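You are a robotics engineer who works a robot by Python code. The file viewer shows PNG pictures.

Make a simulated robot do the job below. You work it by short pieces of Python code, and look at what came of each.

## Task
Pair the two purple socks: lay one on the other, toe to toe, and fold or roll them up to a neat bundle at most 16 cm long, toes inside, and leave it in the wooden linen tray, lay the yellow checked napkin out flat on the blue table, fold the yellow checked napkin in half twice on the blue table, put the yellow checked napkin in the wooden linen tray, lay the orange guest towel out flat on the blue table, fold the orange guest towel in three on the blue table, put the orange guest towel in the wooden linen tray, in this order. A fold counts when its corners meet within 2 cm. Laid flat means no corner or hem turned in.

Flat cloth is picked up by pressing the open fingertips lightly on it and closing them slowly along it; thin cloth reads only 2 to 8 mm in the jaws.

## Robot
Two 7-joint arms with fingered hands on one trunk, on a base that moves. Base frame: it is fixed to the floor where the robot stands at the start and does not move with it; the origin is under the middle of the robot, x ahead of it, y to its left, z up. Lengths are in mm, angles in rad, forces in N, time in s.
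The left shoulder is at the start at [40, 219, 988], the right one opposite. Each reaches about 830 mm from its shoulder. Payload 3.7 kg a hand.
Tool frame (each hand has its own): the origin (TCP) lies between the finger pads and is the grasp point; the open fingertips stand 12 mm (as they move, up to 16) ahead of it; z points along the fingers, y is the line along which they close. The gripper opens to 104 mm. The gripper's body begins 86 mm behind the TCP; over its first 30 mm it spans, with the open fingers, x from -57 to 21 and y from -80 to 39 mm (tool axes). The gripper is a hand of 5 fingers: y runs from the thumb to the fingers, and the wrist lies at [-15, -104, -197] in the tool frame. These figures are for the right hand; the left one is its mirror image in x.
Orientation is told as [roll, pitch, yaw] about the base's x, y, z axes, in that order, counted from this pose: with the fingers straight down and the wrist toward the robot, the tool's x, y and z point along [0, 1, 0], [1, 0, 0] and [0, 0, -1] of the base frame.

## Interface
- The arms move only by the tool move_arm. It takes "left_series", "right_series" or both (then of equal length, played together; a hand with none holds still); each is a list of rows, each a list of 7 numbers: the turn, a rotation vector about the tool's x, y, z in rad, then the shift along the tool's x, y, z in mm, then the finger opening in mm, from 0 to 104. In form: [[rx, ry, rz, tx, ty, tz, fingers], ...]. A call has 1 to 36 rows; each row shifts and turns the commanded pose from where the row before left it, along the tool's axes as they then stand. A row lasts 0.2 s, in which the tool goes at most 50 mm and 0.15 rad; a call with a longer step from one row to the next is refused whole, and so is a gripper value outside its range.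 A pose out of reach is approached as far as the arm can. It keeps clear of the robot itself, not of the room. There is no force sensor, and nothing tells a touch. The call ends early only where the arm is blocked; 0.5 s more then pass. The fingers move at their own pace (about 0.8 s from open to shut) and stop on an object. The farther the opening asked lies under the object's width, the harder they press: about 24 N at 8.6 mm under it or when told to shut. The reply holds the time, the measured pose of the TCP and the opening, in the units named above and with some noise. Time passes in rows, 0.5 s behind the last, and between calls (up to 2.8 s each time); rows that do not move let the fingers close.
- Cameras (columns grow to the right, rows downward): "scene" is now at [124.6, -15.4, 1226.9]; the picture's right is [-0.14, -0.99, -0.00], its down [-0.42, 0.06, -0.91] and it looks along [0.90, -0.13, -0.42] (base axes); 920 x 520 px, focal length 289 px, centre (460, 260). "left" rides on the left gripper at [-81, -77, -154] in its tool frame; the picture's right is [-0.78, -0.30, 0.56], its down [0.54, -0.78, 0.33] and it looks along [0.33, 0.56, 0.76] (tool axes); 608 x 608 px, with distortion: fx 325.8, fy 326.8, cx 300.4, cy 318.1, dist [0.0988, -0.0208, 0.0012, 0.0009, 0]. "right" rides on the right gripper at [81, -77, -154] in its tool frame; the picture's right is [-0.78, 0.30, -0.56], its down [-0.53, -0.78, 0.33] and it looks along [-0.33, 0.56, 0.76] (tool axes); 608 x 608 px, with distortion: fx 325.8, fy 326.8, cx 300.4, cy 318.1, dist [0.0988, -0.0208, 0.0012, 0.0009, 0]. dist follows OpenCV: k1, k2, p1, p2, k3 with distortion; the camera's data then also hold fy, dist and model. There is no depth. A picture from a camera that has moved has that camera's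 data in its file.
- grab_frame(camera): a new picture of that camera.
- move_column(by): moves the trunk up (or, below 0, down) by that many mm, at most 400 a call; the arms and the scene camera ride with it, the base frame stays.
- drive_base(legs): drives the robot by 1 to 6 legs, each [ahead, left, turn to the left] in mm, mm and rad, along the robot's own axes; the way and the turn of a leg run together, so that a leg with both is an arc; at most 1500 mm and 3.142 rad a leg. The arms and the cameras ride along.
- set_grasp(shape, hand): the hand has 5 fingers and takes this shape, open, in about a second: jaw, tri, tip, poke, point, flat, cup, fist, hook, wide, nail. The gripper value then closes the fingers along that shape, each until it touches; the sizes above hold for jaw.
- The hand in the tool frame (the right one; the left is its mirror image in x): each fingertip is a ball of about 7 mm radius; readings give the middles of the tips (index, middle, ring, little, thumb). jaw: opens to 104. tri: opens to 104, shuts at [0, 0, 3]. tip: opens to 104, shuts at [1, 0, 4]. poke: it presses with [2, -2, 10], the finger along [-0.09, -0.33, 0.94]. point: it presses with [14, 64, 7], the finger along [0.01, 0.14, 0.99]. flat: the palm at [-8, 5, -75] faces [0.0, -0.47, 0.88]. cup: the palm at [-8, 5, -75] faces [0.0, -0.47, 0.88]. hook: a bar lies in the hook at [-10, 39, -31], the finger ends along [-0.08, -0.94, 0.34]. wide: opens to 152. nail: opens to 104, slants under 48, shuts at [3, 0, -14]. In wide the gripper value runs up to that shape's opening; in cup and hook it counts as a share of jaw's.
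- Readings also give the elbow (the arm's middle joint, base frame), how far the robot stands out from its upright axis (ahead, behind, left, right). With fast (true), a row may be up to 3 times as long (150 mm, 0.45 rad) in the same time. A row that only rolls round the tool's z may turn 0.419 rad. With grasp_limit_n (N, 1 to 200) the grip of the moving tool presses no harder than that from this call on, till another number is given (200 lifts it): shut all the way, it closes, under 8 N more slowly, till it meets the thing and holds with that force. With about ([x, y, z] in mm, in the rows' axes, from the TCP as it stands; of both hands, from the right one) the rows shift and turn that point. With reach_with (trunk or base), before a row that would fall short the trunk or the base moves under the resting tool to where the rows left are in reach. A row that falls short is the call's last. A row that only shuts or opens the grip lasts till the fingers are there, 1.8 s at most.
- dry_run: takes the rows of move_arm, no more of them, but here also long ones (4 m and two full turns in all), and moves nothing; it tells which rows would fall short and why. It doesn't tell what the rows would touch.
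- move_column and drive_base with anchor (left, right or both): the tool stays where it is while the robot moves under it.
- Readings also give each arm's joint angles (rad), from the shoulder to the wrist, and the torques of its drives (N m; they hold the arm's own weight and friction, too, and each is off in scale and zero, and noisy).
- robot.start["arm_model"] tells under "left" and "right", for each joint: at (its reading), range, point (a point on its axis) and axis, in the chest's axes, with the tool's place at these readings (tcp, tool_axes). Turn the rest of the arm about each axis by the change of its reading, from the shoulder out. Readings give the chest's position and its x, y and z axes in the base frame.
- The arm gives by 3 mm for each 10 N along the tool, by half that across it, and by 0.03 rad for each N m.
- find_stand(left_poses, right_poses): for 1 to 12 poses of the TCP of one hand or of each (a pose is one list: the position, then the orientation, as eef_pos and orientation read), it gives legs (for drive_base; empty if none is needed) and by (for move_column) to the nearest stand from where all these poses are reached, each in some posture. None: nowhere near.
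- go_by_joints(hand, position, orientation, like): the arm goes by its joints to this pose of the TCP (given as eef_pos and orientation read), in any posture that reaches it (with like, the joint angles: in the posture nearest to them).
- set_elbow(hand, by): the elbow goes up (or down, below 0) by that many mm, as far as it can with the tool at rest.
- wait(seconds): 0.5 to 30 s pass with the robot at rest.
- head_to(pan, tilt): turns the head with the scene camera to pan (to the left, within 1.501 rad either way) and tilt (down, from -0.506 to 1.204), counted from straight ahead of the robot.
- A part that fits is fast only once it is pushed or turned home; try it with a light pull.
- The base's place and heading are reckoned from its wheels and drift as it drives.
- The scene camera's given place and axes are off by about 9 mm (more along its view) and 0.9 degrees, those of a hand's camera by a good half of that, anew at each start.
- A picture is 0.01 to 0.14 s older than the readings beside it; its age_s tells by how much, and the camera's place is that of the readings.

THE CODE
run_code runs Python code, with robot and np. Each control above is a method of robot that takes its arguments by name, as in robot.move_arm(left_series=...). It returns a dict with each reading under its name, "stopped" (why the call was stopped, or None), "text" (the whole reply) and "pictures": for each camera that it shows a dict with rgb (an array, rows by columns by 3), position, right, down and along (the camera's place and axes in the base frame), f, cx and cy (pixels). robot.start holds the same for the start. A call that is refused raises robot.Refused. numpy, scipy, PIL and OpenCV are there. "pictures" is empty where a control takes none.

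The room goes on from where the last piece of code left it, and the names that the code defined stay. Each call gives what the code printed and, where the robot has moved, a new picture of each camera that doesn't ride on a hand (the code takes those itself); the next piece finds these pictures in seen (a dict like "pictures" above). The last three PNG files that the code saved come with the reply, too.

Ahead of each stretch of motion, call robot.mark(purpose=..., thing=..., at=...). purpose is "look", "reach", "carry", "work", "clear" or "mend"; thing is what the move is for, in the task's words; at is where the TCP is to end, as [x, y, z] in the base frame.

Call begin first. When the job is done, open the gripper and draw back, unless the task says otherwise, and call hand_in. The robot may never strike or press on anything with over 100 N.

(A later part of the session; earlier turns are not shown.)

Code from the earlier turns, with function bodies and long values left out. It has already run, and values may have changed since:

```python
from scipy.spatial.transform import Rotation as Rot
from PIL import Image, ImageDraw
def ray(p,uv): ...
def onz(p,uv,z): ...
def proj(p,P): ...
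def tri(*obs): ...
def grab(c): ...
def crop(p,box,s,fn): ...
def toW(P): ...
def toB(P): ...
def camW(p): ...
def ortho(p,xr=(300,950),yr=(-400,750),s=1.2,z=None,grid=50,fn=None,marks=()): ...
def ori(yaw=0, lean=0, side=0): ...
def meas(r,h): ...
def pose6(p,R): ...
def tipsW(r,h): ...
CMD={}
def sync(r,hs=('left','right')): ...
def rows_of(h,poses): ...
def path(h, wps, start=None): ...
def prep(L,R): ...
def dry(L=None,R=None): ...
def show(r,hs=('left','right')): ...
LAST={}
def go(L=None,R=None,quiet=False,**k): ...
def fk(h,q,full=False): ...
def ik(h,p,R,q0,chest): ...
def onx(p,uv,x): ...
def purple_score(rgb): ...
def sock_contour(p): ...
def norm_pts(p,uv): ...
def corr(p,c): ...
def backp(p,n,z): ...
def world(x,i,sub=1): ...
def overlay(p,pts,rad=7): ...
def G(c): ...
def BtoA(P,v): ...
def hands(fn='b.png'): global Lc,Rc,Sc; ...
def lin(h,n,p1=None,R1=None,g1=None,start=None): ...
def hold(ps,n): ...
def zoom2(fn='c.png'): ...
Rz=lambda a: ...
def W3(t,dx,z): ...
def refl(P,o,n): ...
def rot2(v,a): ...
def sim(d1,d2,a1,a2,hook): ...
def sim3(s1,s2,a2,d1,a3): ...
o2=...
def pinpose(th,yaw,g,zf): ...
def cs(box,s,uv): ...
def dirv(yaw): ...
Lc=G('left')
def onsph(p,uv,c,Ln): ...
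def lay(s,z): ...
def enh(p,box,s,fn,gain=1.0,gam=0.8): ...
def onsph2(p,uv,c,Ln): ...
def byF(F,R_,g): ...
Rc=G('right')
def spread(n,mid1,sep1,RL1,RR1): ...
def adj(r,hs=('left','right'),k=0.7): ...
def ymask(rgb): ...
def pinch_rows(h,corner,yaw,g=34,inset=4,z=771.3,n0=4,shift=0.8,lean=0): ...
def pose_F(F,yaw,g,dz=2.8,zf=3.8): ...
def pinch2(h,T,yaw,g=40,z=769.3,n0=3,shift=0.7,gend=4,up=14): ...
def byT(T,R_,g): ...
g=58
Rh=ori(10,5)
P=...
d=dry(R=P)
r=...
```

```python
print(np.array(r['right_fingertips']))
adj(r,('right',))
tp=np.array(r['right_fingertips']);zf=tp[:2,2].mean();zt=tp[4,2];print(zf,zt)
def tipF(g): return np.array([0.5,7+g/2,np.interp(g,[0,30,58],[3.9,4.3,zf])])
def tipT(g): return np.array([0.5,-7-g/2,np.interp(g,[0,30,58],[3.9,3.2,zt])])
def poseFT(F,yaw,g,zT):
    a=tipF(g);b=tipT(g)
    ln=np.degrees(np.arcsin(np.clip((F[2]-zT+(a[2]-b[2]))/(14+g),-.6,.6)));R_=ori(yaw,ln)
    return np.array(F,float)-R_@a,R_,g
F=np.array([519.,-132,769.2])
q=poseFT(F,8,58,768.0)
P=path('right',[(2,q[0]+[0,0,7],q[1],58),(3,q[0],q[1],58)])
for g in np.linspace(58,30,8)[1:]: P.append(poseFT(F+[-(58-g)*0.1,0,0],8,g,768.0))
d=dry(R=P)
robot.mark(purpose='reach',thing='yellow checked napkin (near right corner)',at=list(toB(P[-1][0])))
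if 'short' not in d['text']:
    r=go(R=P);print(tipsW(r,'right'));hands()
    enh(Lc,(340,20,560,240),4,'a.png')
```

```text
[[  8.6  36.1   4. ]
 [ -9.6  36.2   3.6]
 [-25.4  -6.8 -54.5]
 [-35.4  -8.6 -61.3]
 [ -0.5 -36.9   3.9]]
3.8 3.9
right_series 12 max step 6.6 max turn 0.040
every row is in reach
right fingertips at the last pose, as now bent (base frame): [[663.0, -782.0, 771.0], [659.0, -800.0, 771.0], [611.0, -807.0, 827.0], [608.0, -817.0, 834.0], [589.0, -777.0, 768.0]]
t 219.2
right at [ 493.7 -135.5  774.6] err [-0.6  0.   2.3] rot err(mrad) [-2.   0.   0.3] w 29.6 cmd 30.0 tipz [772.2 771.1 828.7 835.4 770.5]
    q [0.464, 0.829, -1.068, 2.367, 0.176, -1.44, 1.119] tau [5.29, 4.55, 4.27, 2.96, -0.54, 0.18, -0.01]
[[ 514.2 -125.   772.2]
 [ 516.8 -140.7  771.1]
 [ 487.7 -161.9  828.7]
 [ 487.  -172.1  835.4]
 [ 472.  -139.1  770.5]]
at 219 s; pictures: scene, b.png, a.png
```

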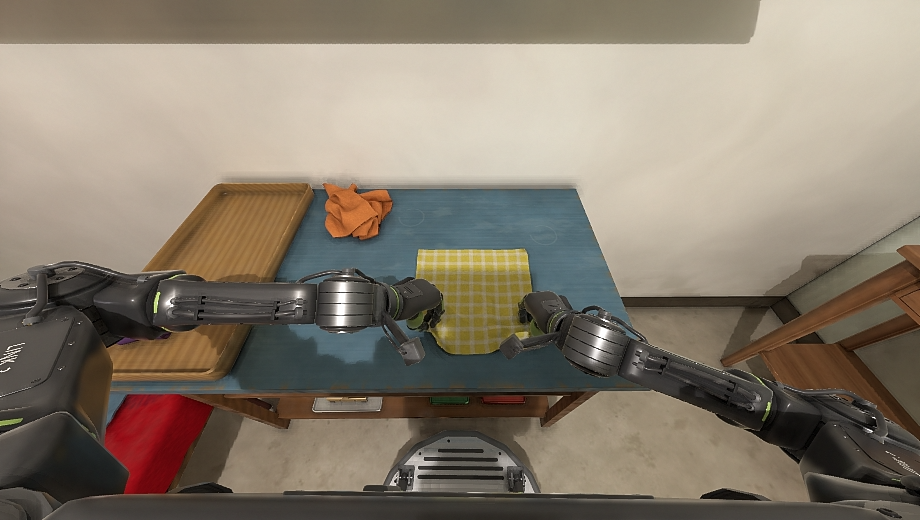

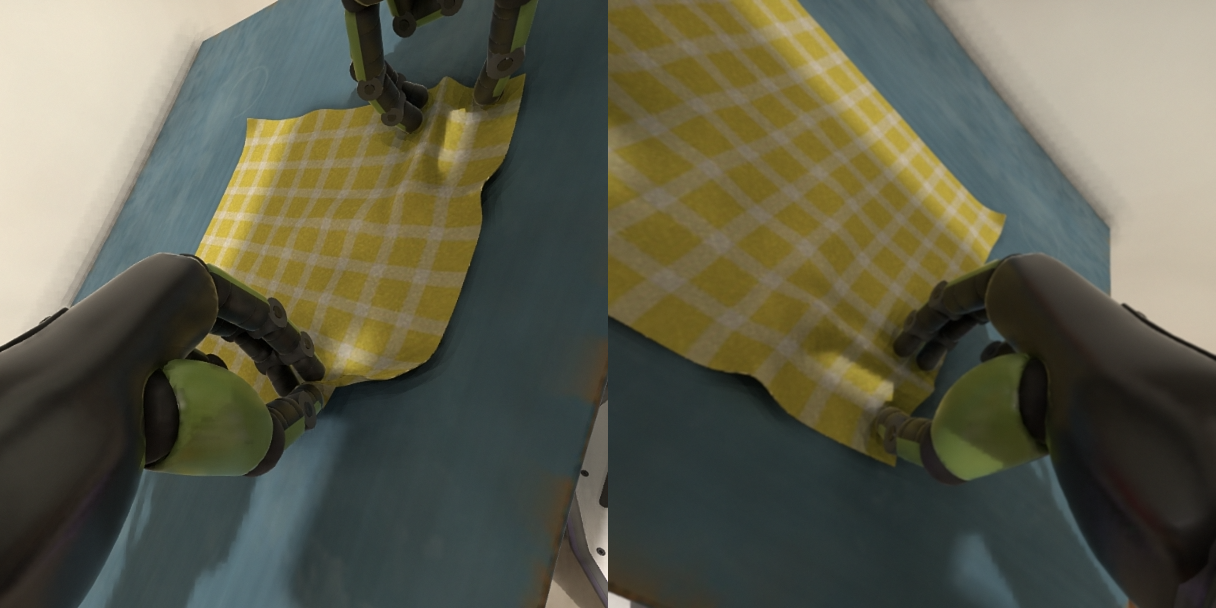

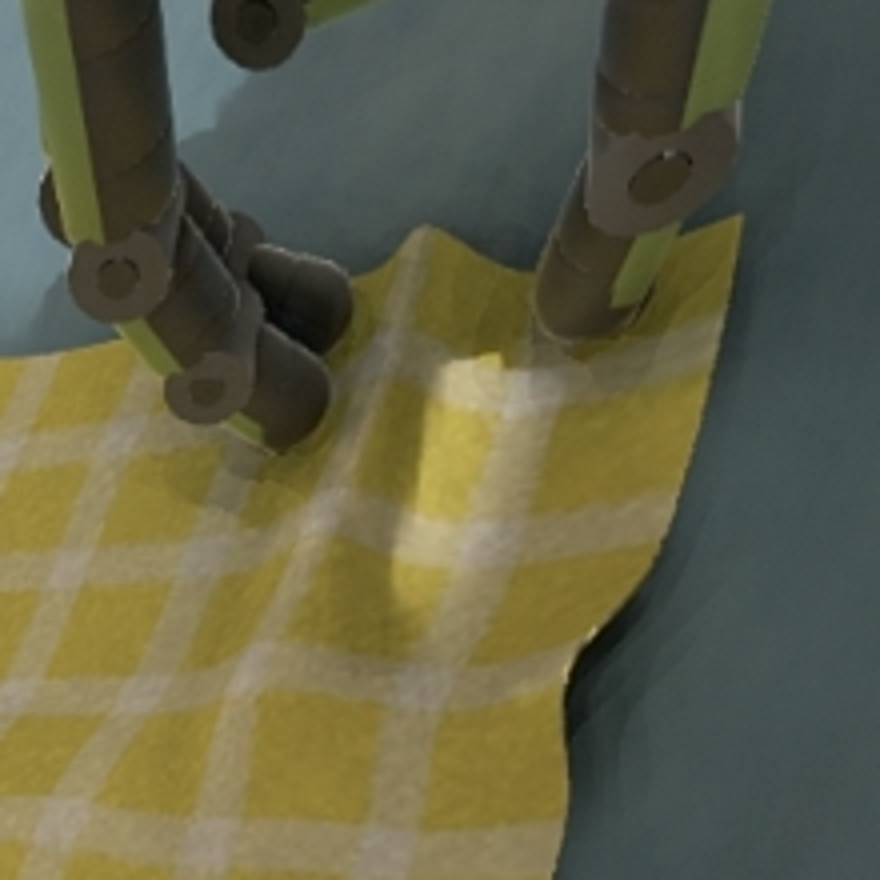

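```python
print(np.array(r['right_fingertips']))
print([k for k in r.keys()])
bR=(220,290,380,490)
enh(Rc,bR,6,'a.png',gain=1.7)
enh(Lc,(370,40,540,150),8,'c.png',gain=1.7)
```

```text
[[  7.6  21.6   3.5]
 [ -8.3  21.9   4.7]
 [-25.4  -6.8 -54.5]
 [-35.4  -8.6 -61.3]
 [ -0.5 -22.2   3. ]]
['stopped', 'text', 't', 'left_eef_pos', 'left_orientation', 'left_width', 'left_shape', 'left_fingertips', 'left_joint angles', 'left_joint torques', 'left_elbow', 'right_eef_pos', 'right_orientation', 'right_width', 'right_shape', 'right_fingertips', 'right_joint angles', 'right_joint torques', 'right_elbow', "right joints allow a turn about the tool's z of", 'trunk travel left (down, up)', 'robot x, y, heading', 'stands out', 'chest position', 'chest axes', 'head pan, tilt', 'pictures']
at 219 s; pictures: a.png, c.png
```

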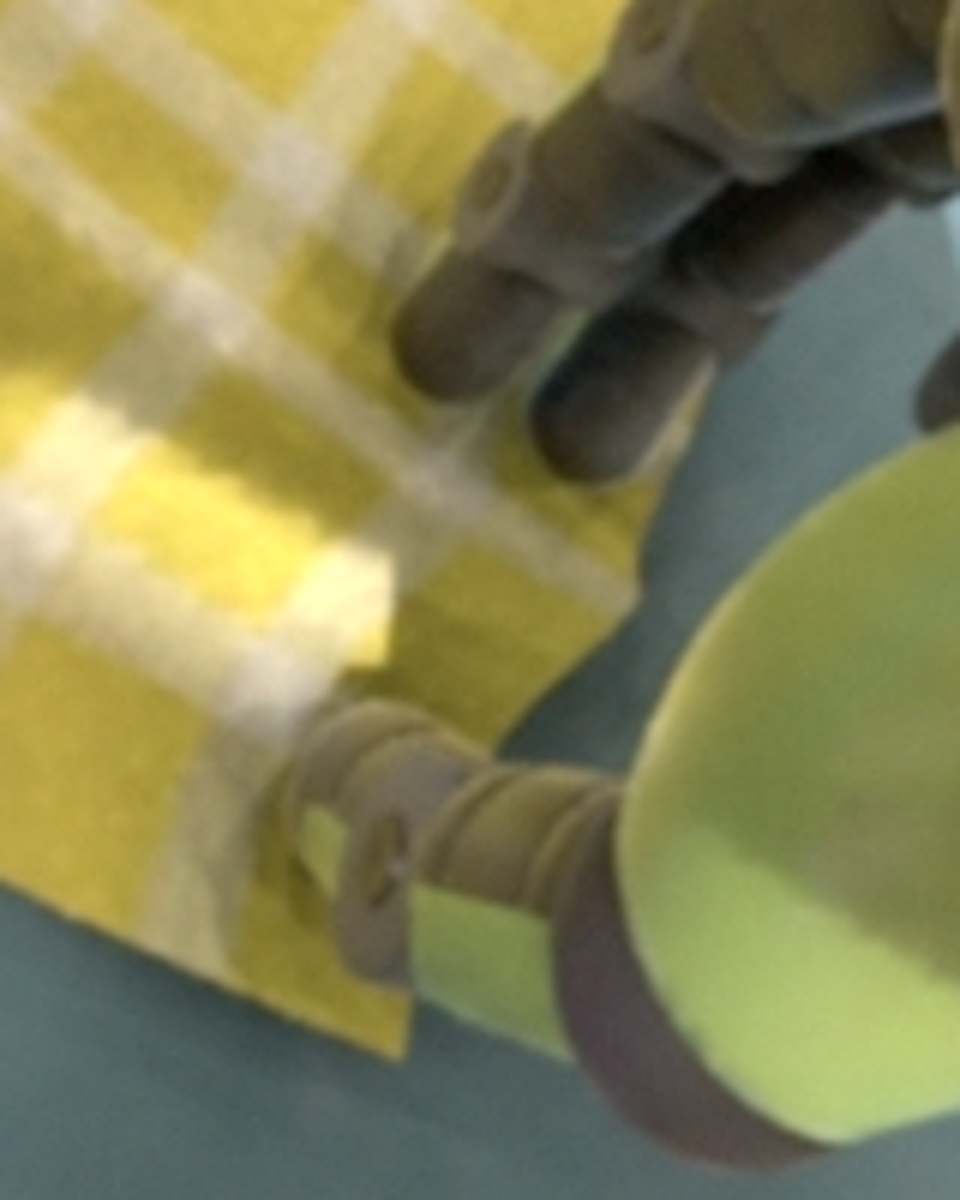

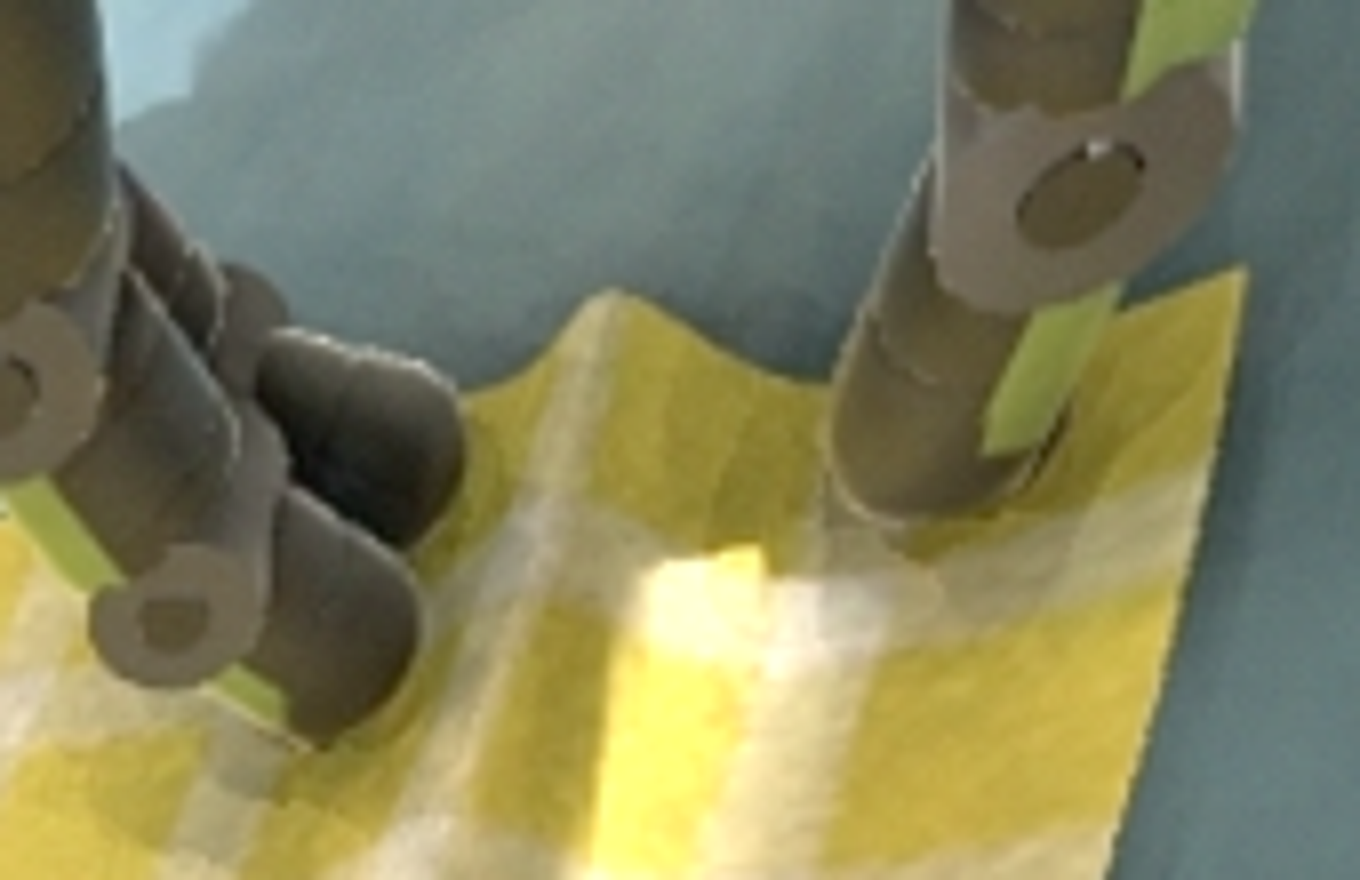

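```python
def poseT(T,yaw,ln,g):
    R_=ori(yaw,ln);return np.array(T,float)-R_@tipT(g),R_,g
u=dirv(8);T0=np.array([472.3,-139.1,768.7])
q=poseT(T0,8,6,30)
P=lin('right',2,*q)
for s,g,ln in [(3,27,6),(6,24,6.3),(9,21,6.6),(12,17,7),(13.5,13,7.5),(14.5,9,8),(15,5,8)]:
    P.append(poseT(T0+s*u,8,ln,g))
r=go(R=P,grasp_limit_n=10);print(tipsW(r,'right'));hands()
enh(Lc,(370,40,540,150),7,'c.png',gain=1.5);enh(Rc,(220,290,380,490),5,'a.png',gain=1.5)
```

```text
t 221.5
right at [ 496.1 -137.2  774. ] err [ 0.1 -0.9  0.2] rot err(mrad) [-2.9 -0.8  2. ] w 5.3 cmd 5 tipz [771.3 771.6 829.3 835.7 770.9]
    q [0.412, 0.85, -1.086, 2.384, 0.035, -1.384, 1.154] tau [5.11, 3.9, 4.86, 3.74, -0.68, 0.14, 0.01]
[[ 500.6 -128.5  771.3]
 [ 504.9 -144.2  771.6]
 [ 484.9 -163.8  829.3]
 [ 484.7 -174.5  835.7]
 [ 488.5 -137.1  770.9]]
at 222 s; pictures: scene, b.png, c.png, a.png
```

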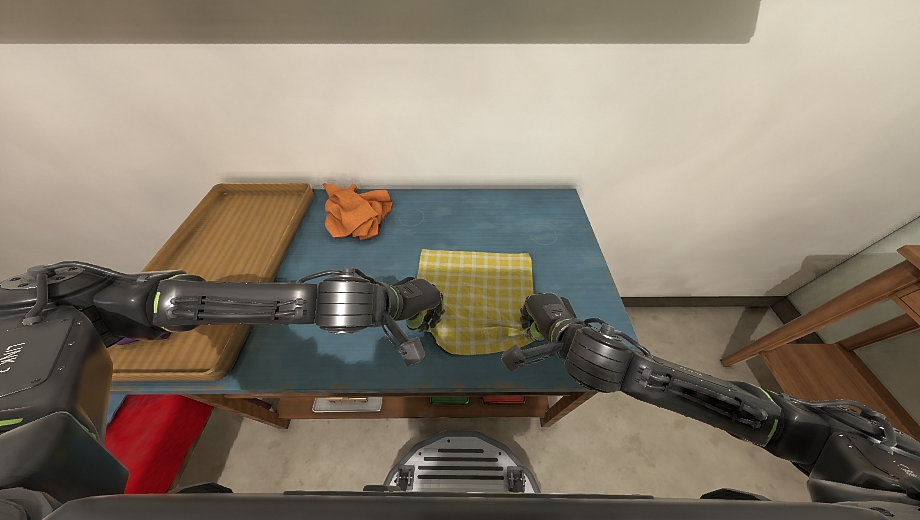

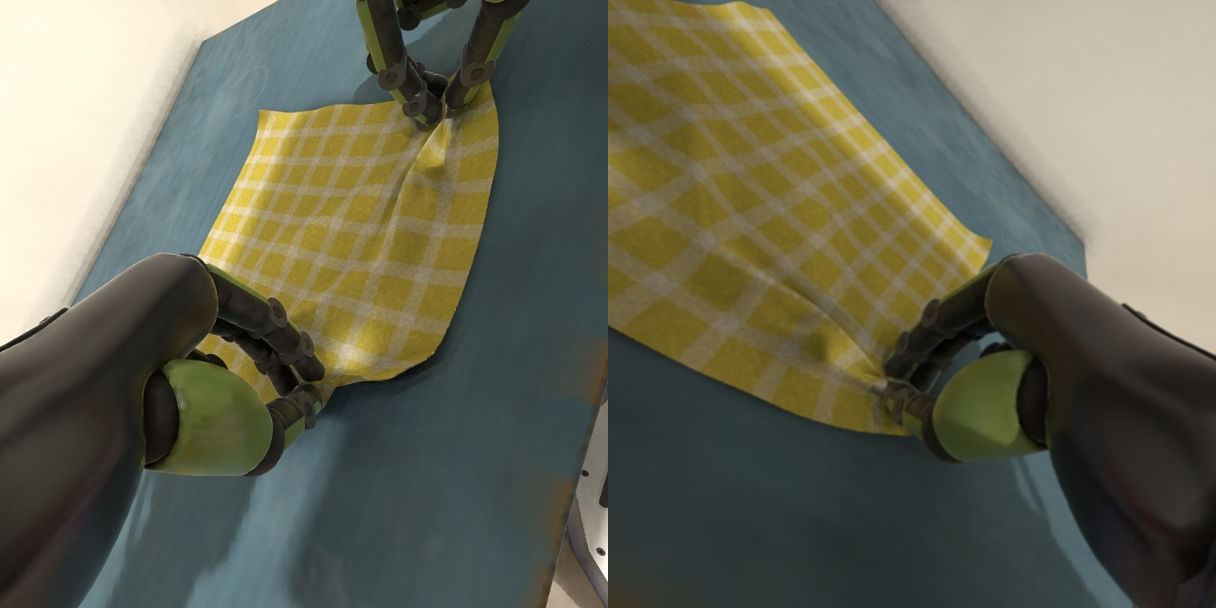

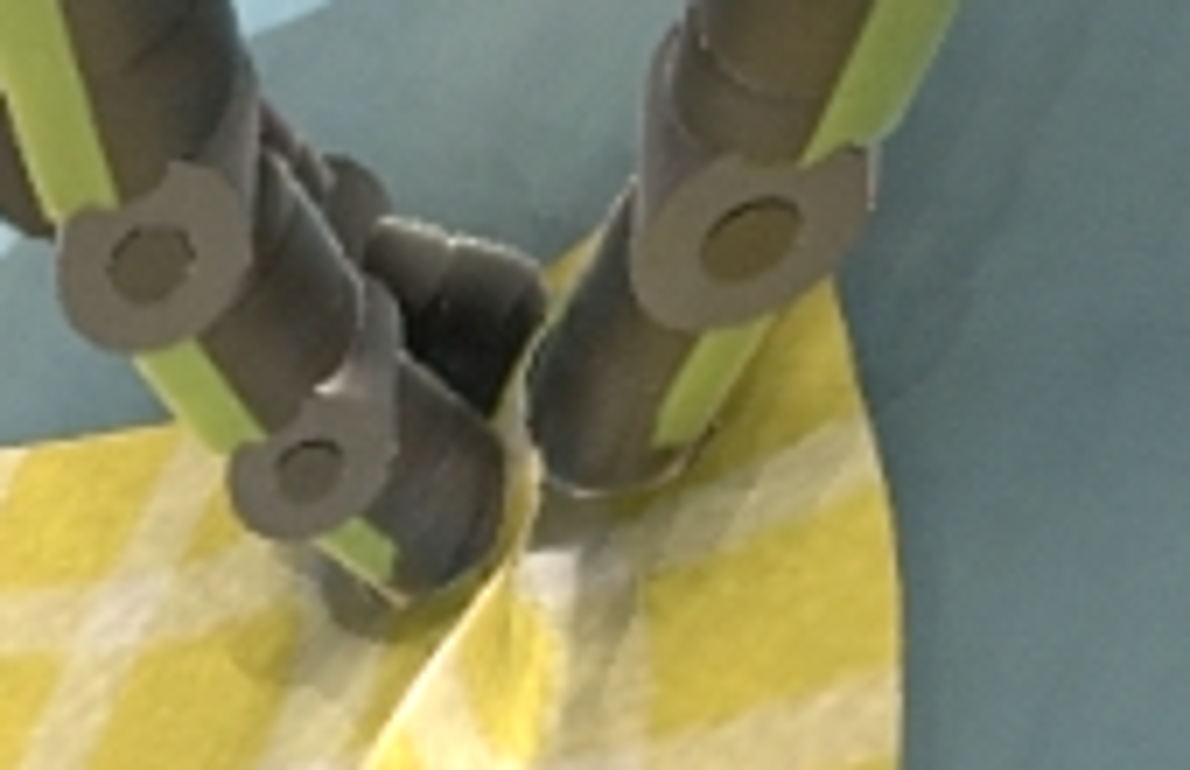

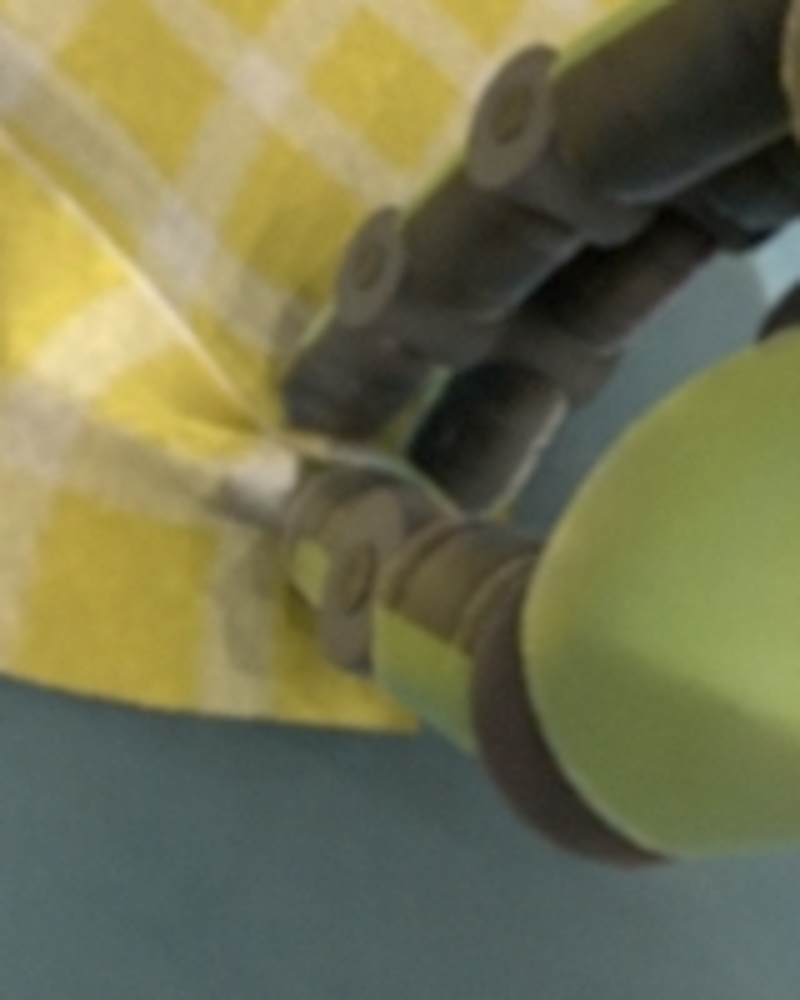

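```python
P=hold(lin('right',1,None,None,0),2)
p0=CMD['right'][0]
P+=path('right',[(4,p0+[6,0,28],ori(10,4),0)],start=P[-1])
robot.mark(purpose='work',thing='yellow checked napkin (first fold)',at=list(toB(P[-1][0])))
r=go(R=P,grasp_limit_n=12);print(tipsW(r,'right'),r['left_width']);hands()
ortho(Sc,xr=(380,800),yr=(-260,220),s=2,z=762,fn='a.png',grid=20)
```

```text
t 223.3
right at [ 502.4 -135.6  801.3] err [ 0.4  0.7 -0.5] rot err(mrad) [ 0.1 -6.3 -1.6] w 2.8 cmd 0.0 tipz [798.9 799.2 866.8 871.1 799.9]
    q [0.513, 0.845, -1.026, 2.41, 0.248, -1.464, 1.077] tau [6.58, 3.19, 5.41, 3.57, -0.69, 0.22, -0.02]
[[ 505.9 -125.5  798.9]
 [ 508.3 -142.2  799.2]
 [ 496.7 -162.9  866.8]
 [ 498.6 -173.9  871.1]
 [ 496.9 -136.1  799.9]] 6.7
at 223 s; pictures: scene, b.png, a.png
```

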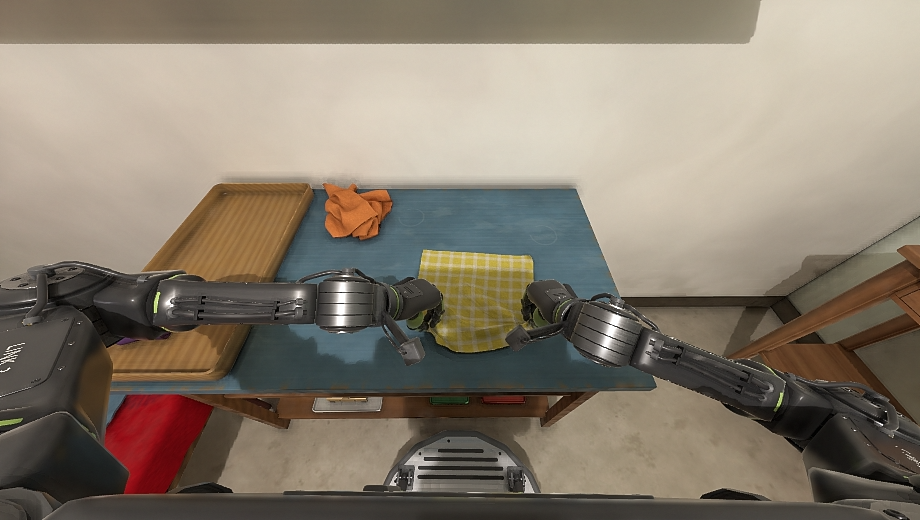

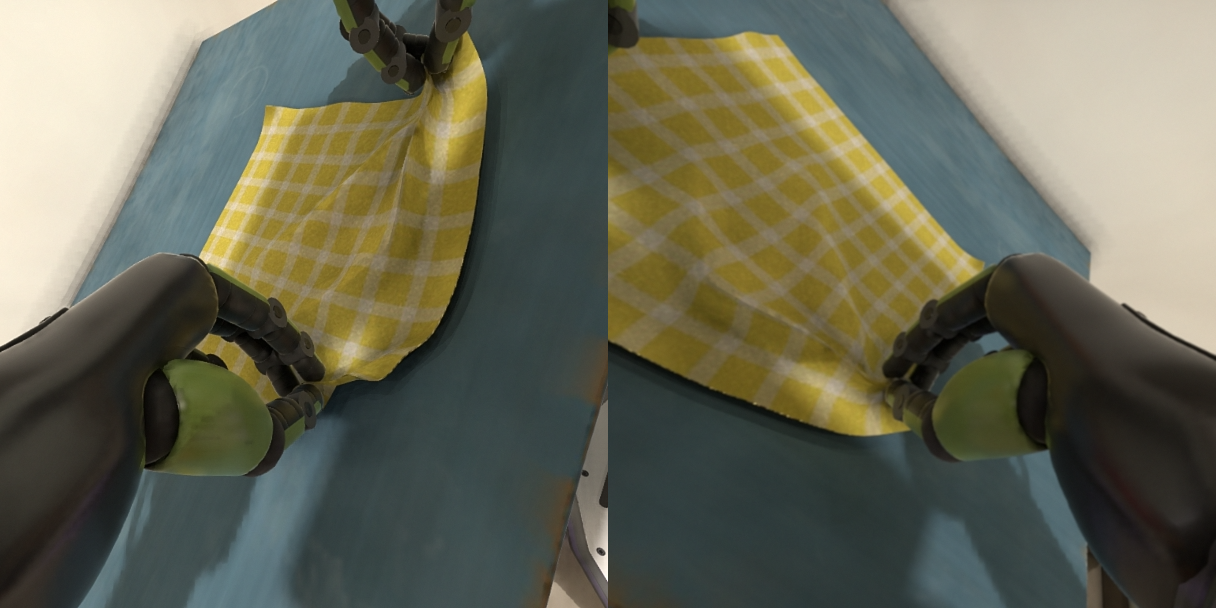

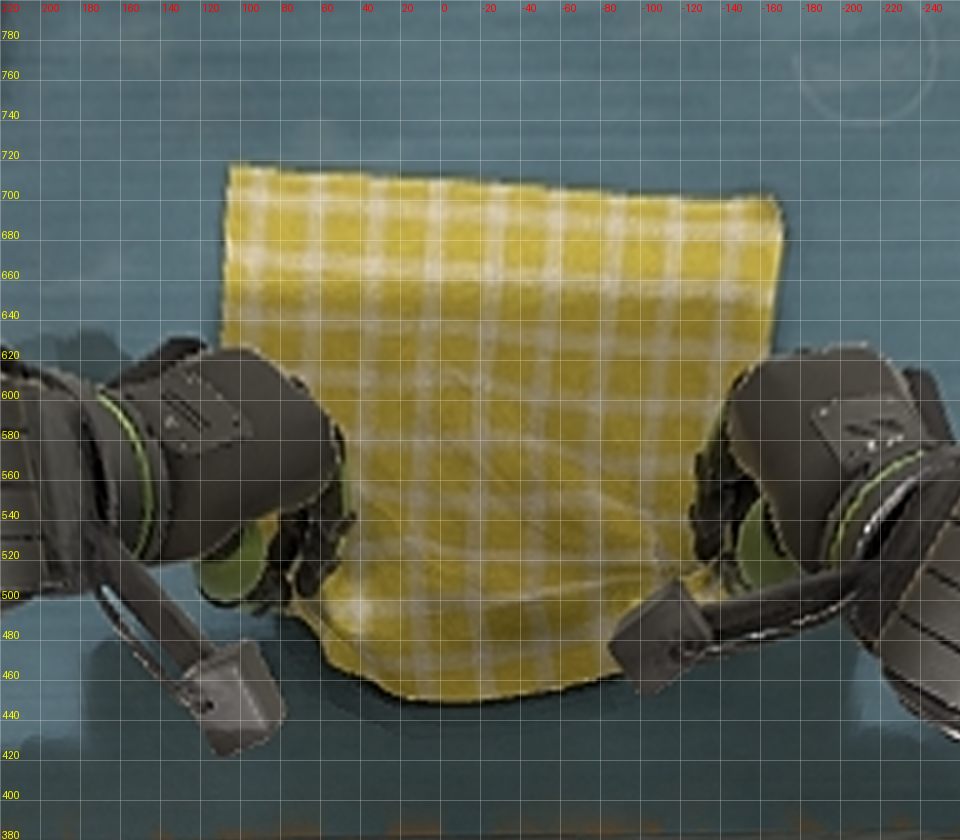

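```python
adj(r)
RL=CMD['left'][1]
L=path('left',[(4,(535,72,830),None,0),(4,(585,70,842),None,0),(4,(635,68,823),None,0),(3,(662,66,800),None,0)])
R_=path('right',[(4,(537,-138,822),ori(12,3),0),(4,(572,-140,828),ori(14,2),0),(4,(610,-143,815),ori(16,1),0),(3,(632,-145,798),ori(18,0),0)])
d=dry(L,R_)
robot.mark(purpose='work',thing='yellow checked napkin (first fold)',at=list(toB(R_[-1][0])))
if 'short' not in d['text']:
    r=go(L,R_);hands()
    ortho(Sc,xr=(480,800),yr=(-260,220),s=2.4,z=762,fn='a.png',grid=20)
```

```text
left_series 15 max step 16.1 max turn 0.000
right_series 15 max step 11.8 max turn 0.013
every row is in reach
left fingertips at the last pose, as now bent (base frame): [[847.0, -661.0, 798.0], [863.0, -652.0, 799.0], [870.0, -633.0, 867.0], [880.0, -626.0, 871.0], [848.0, -646.0, 800.0]]
right fingertips at the last pose, as now bent (base frame): [[758.0, -829.0, 796.0], [757.0, -846.0, 796.0], [747.0, -864.0, 865.0], [746.0, -875.0, 869.0], [747.0, -837.0, 798.0]]
t 227.0
left at [663.2  65.4 798.8] err [ 1.2 -0.6 -1.2] rot err(mrad) [-0.  -4.6  0.3] w 6.7 cmd 0.0 tipz [796.1 796.7 864.9 869.2 797.5]
    q [1.304, 0.613, -1.609, 1.649, 1.04, -0.796, 0.483] tau [14.47, 1.86, 7.8, 2.13, -0.53, 0.61, 0.15]
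right at [ 631.9 -143.5  797.8] err [-0.1  1.5 -0.2] rot err(mrad) [-3.5 -2.2 -2.2] w 3.0 cmd 0.0 tipz [795.  795.3 864.  868.2 796.8]
    q [0.766, 0.733, -0.969, 1.915, 0.634, -1.229, 0.672] tau [10.29, 2.47, 6.71, 2.6, -0.55, 0.35, 0.01]
at 227 s; pictures: scene, b.png, a.png
```

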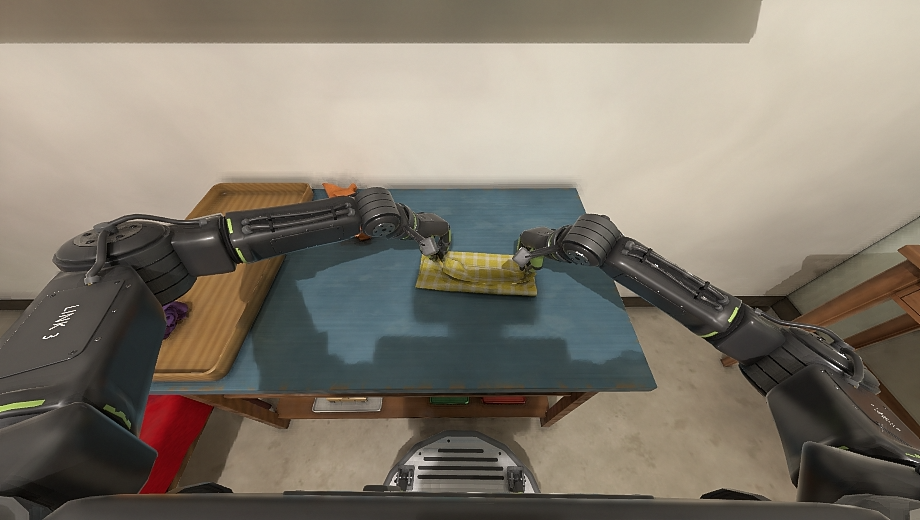

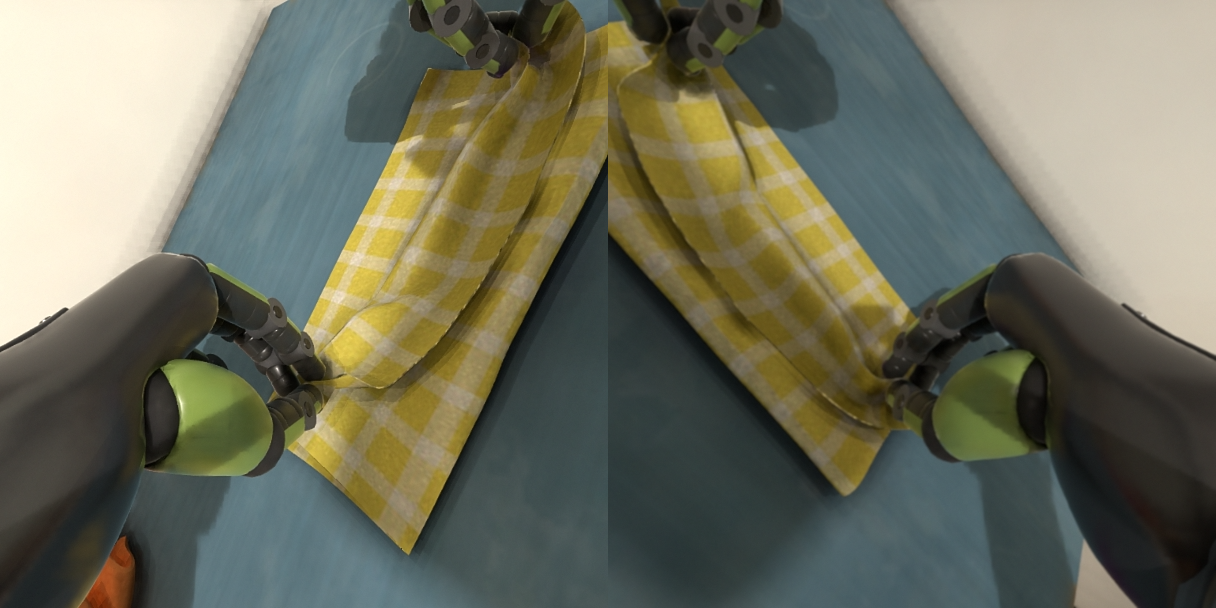

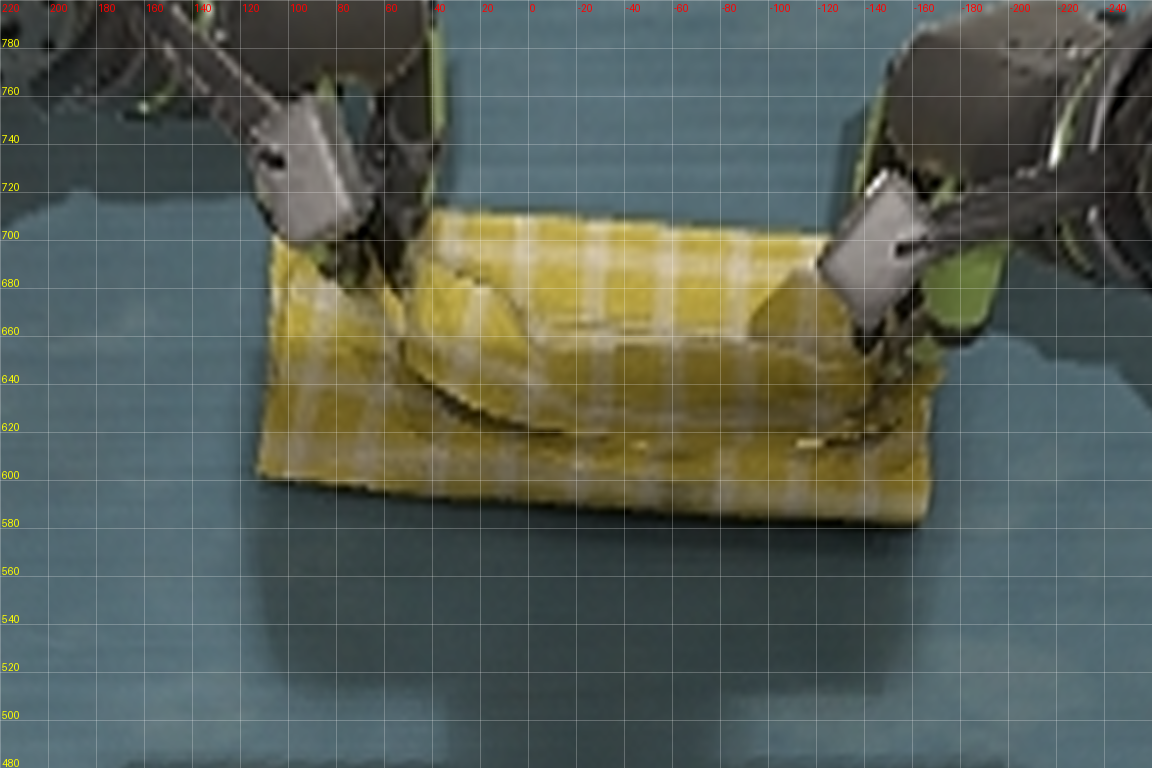

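```python
print(onz(Lc,(410,553),766),onz(Rc,(237,495),766),onz(Lc,(428,68),762))
o2([Lc,Rc],(560,740),(-190,130),768,s=3,grid=10,fn='_a.png')
a=np.array(Image.open('_a.png'));w=a.shape[1]//2
Image.fromarray(np.vstack([a[:,:w],a[:,w:]])).save('a.png')
enh(Rc,(0,0,160,160),6,'c.png',gain=1.5)
enh(Lc,(260,300,420,480),6,'d.png',gain=1.5)
```

```text
[598.5 109.4 766. ] [ 578.6 -165.3  766. ] [ 700.8 -184.9  762. ]
at 227 s; pictures: a.png, c.png, d.png
```

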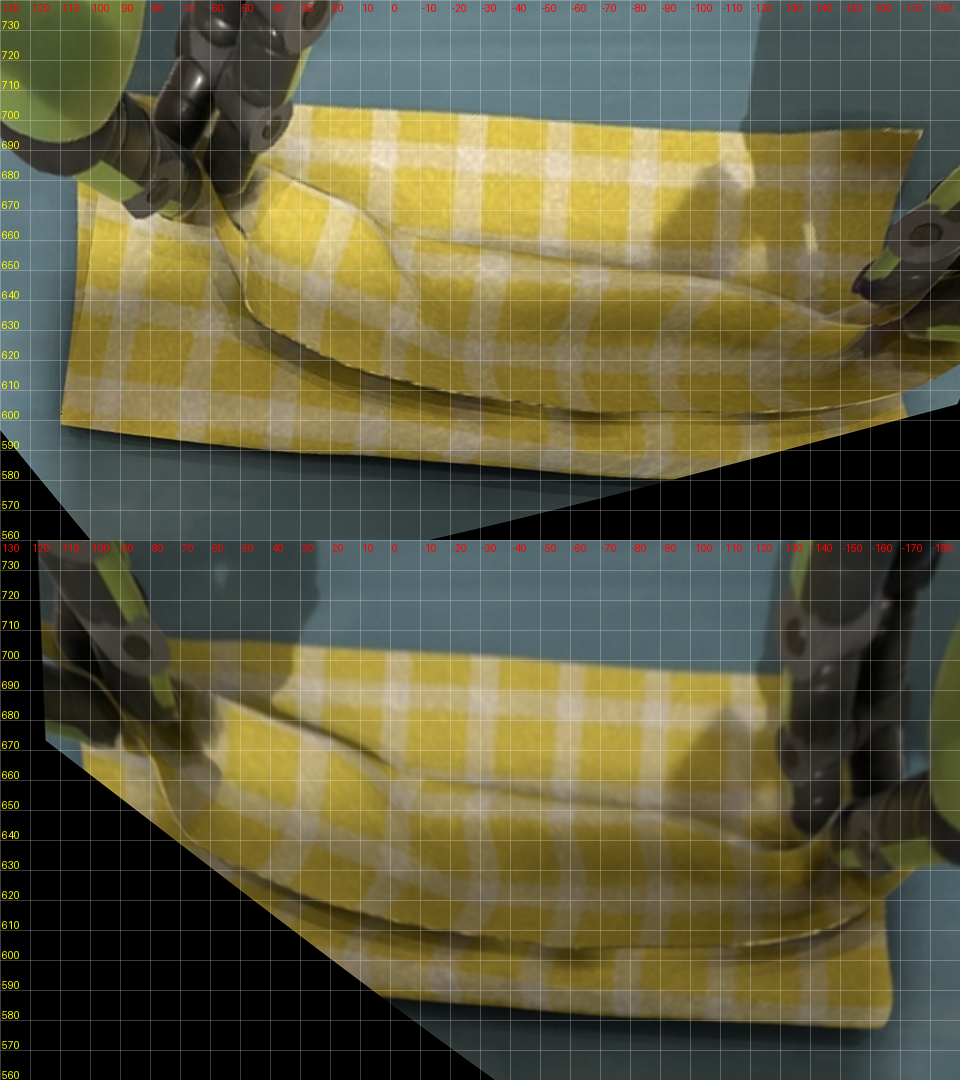

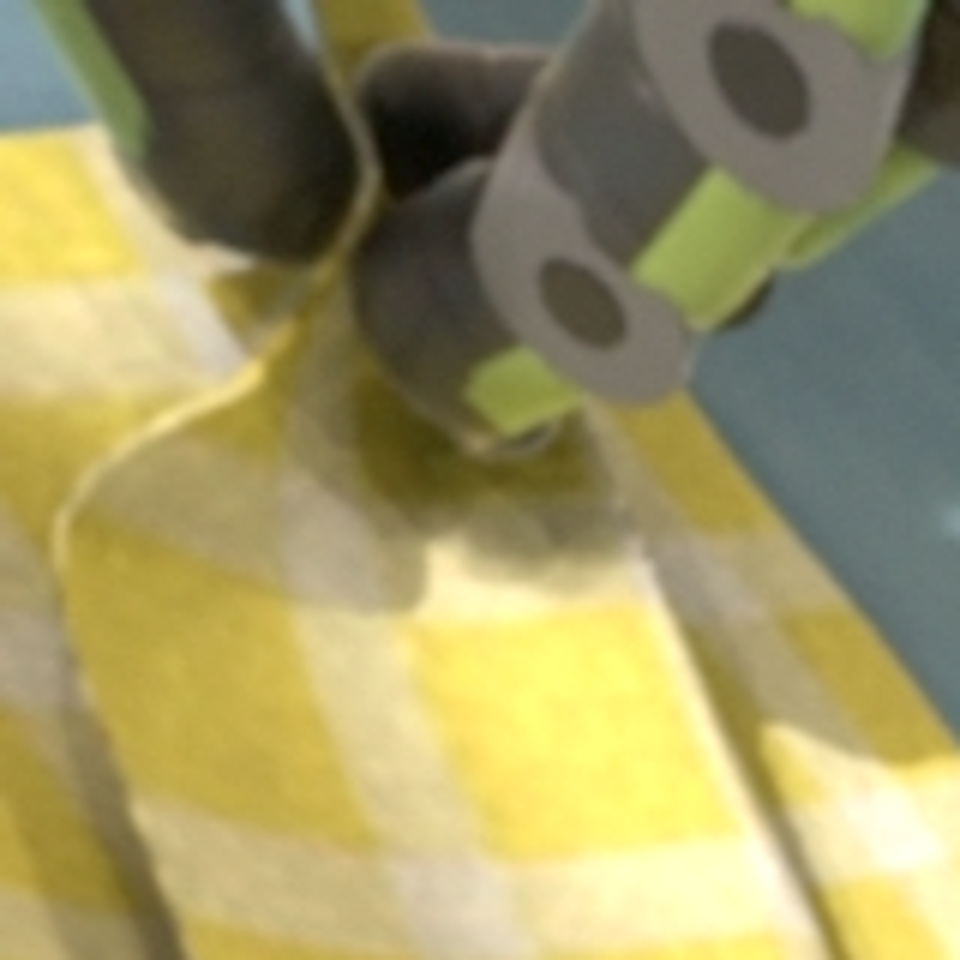

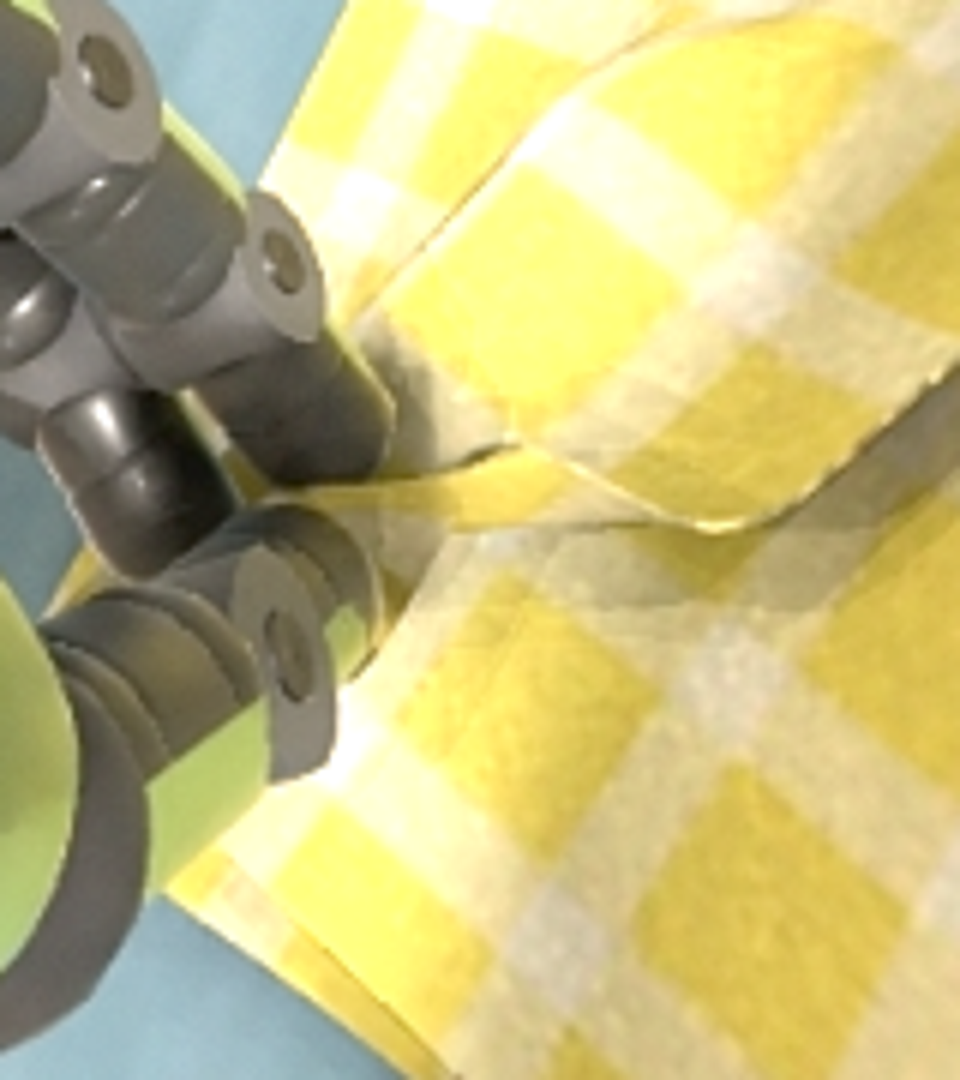

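```python
def tilt(R_,deg): return Rot.from_euler('y',deg,degrees=True).as_matrix()@R_   # deg>0: hand body tips toward +x
RL0=ori(-41);RR0=ori(18)
L=path('left',[(3,(650,73,830),tilt(RL0,6),0),(4,(615,81,850),tilt(RL0,14),0)])
R_=path('right',[(3,(620,-145,815),tilt(RR0,6),0),(4,(588,-144,826),tilt(RR0,14),0)])
d=dry(L,R_)
robot.mark(purpose='work',thing='yellow checked napkin (first fold, hem drawn taut)',at=list(toB(R_[-1][0])))
if 'short' not in d['text']:
    r=go(L,R_);hands()
    ortho(Sc,xr=(480,800),yr=(-260,220),s=2.4,z=762,fn='a.png',grid=20)
```

```text
left_series 7 max step 12.8 max turn 0.035
right_series 7 max step 10.2 max turn 0.035
every row is in reach
left fingertips at the last pose, as now bent (base frame): [[807.0, -631.0, 848.0], [822.0, -622.0, 846.0], [845.0, -608.0, 912.0], [856.0, -602.0, 914.0], [808.0, -616.0, 851.0]]
right fingertips at the last pose, as now bent (base frame): [[716.0, -814.0, 823.0], [715.0, -831.0, 822.0], [721.0, -854.0, 890.0], [720.0, -865.0, 893.0], [705.0, -822.0, 827.0]]
t 228.8
left at [616.1  80.4 851.6] err [ 1.1 -0.6  1.6] rot err(mrad) [ 6.3 -6.4  1.9] w 6.6 cmd 0.0 tipz [848.9 846.9 912.9 915.4 851.4]
    q [1.419, 0.67, -1.576, 1.712, 1.408, -1.005, 0.393] tau [14.0, 0.48, 7.19, 0.66, -0.11, 0.41, 0.02]
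right at [ 588.  -142.6  826.7] err [-0.   1.4  0.7] rot err(mrad) [-0.5  1.8  0.8] w 3.0 cmd 0.0 tipz [823.5 822.7 890.1 893.3 827.1]
    q [0.853, 0.724, -0.932, 1.936, 0.915, -1.473, 0.67] tau [9.99, 3.34, 7.23, 2.28, -0.2, 0.21, 0.05]
at 229 s; pictures: scene, b.png, a.png
```

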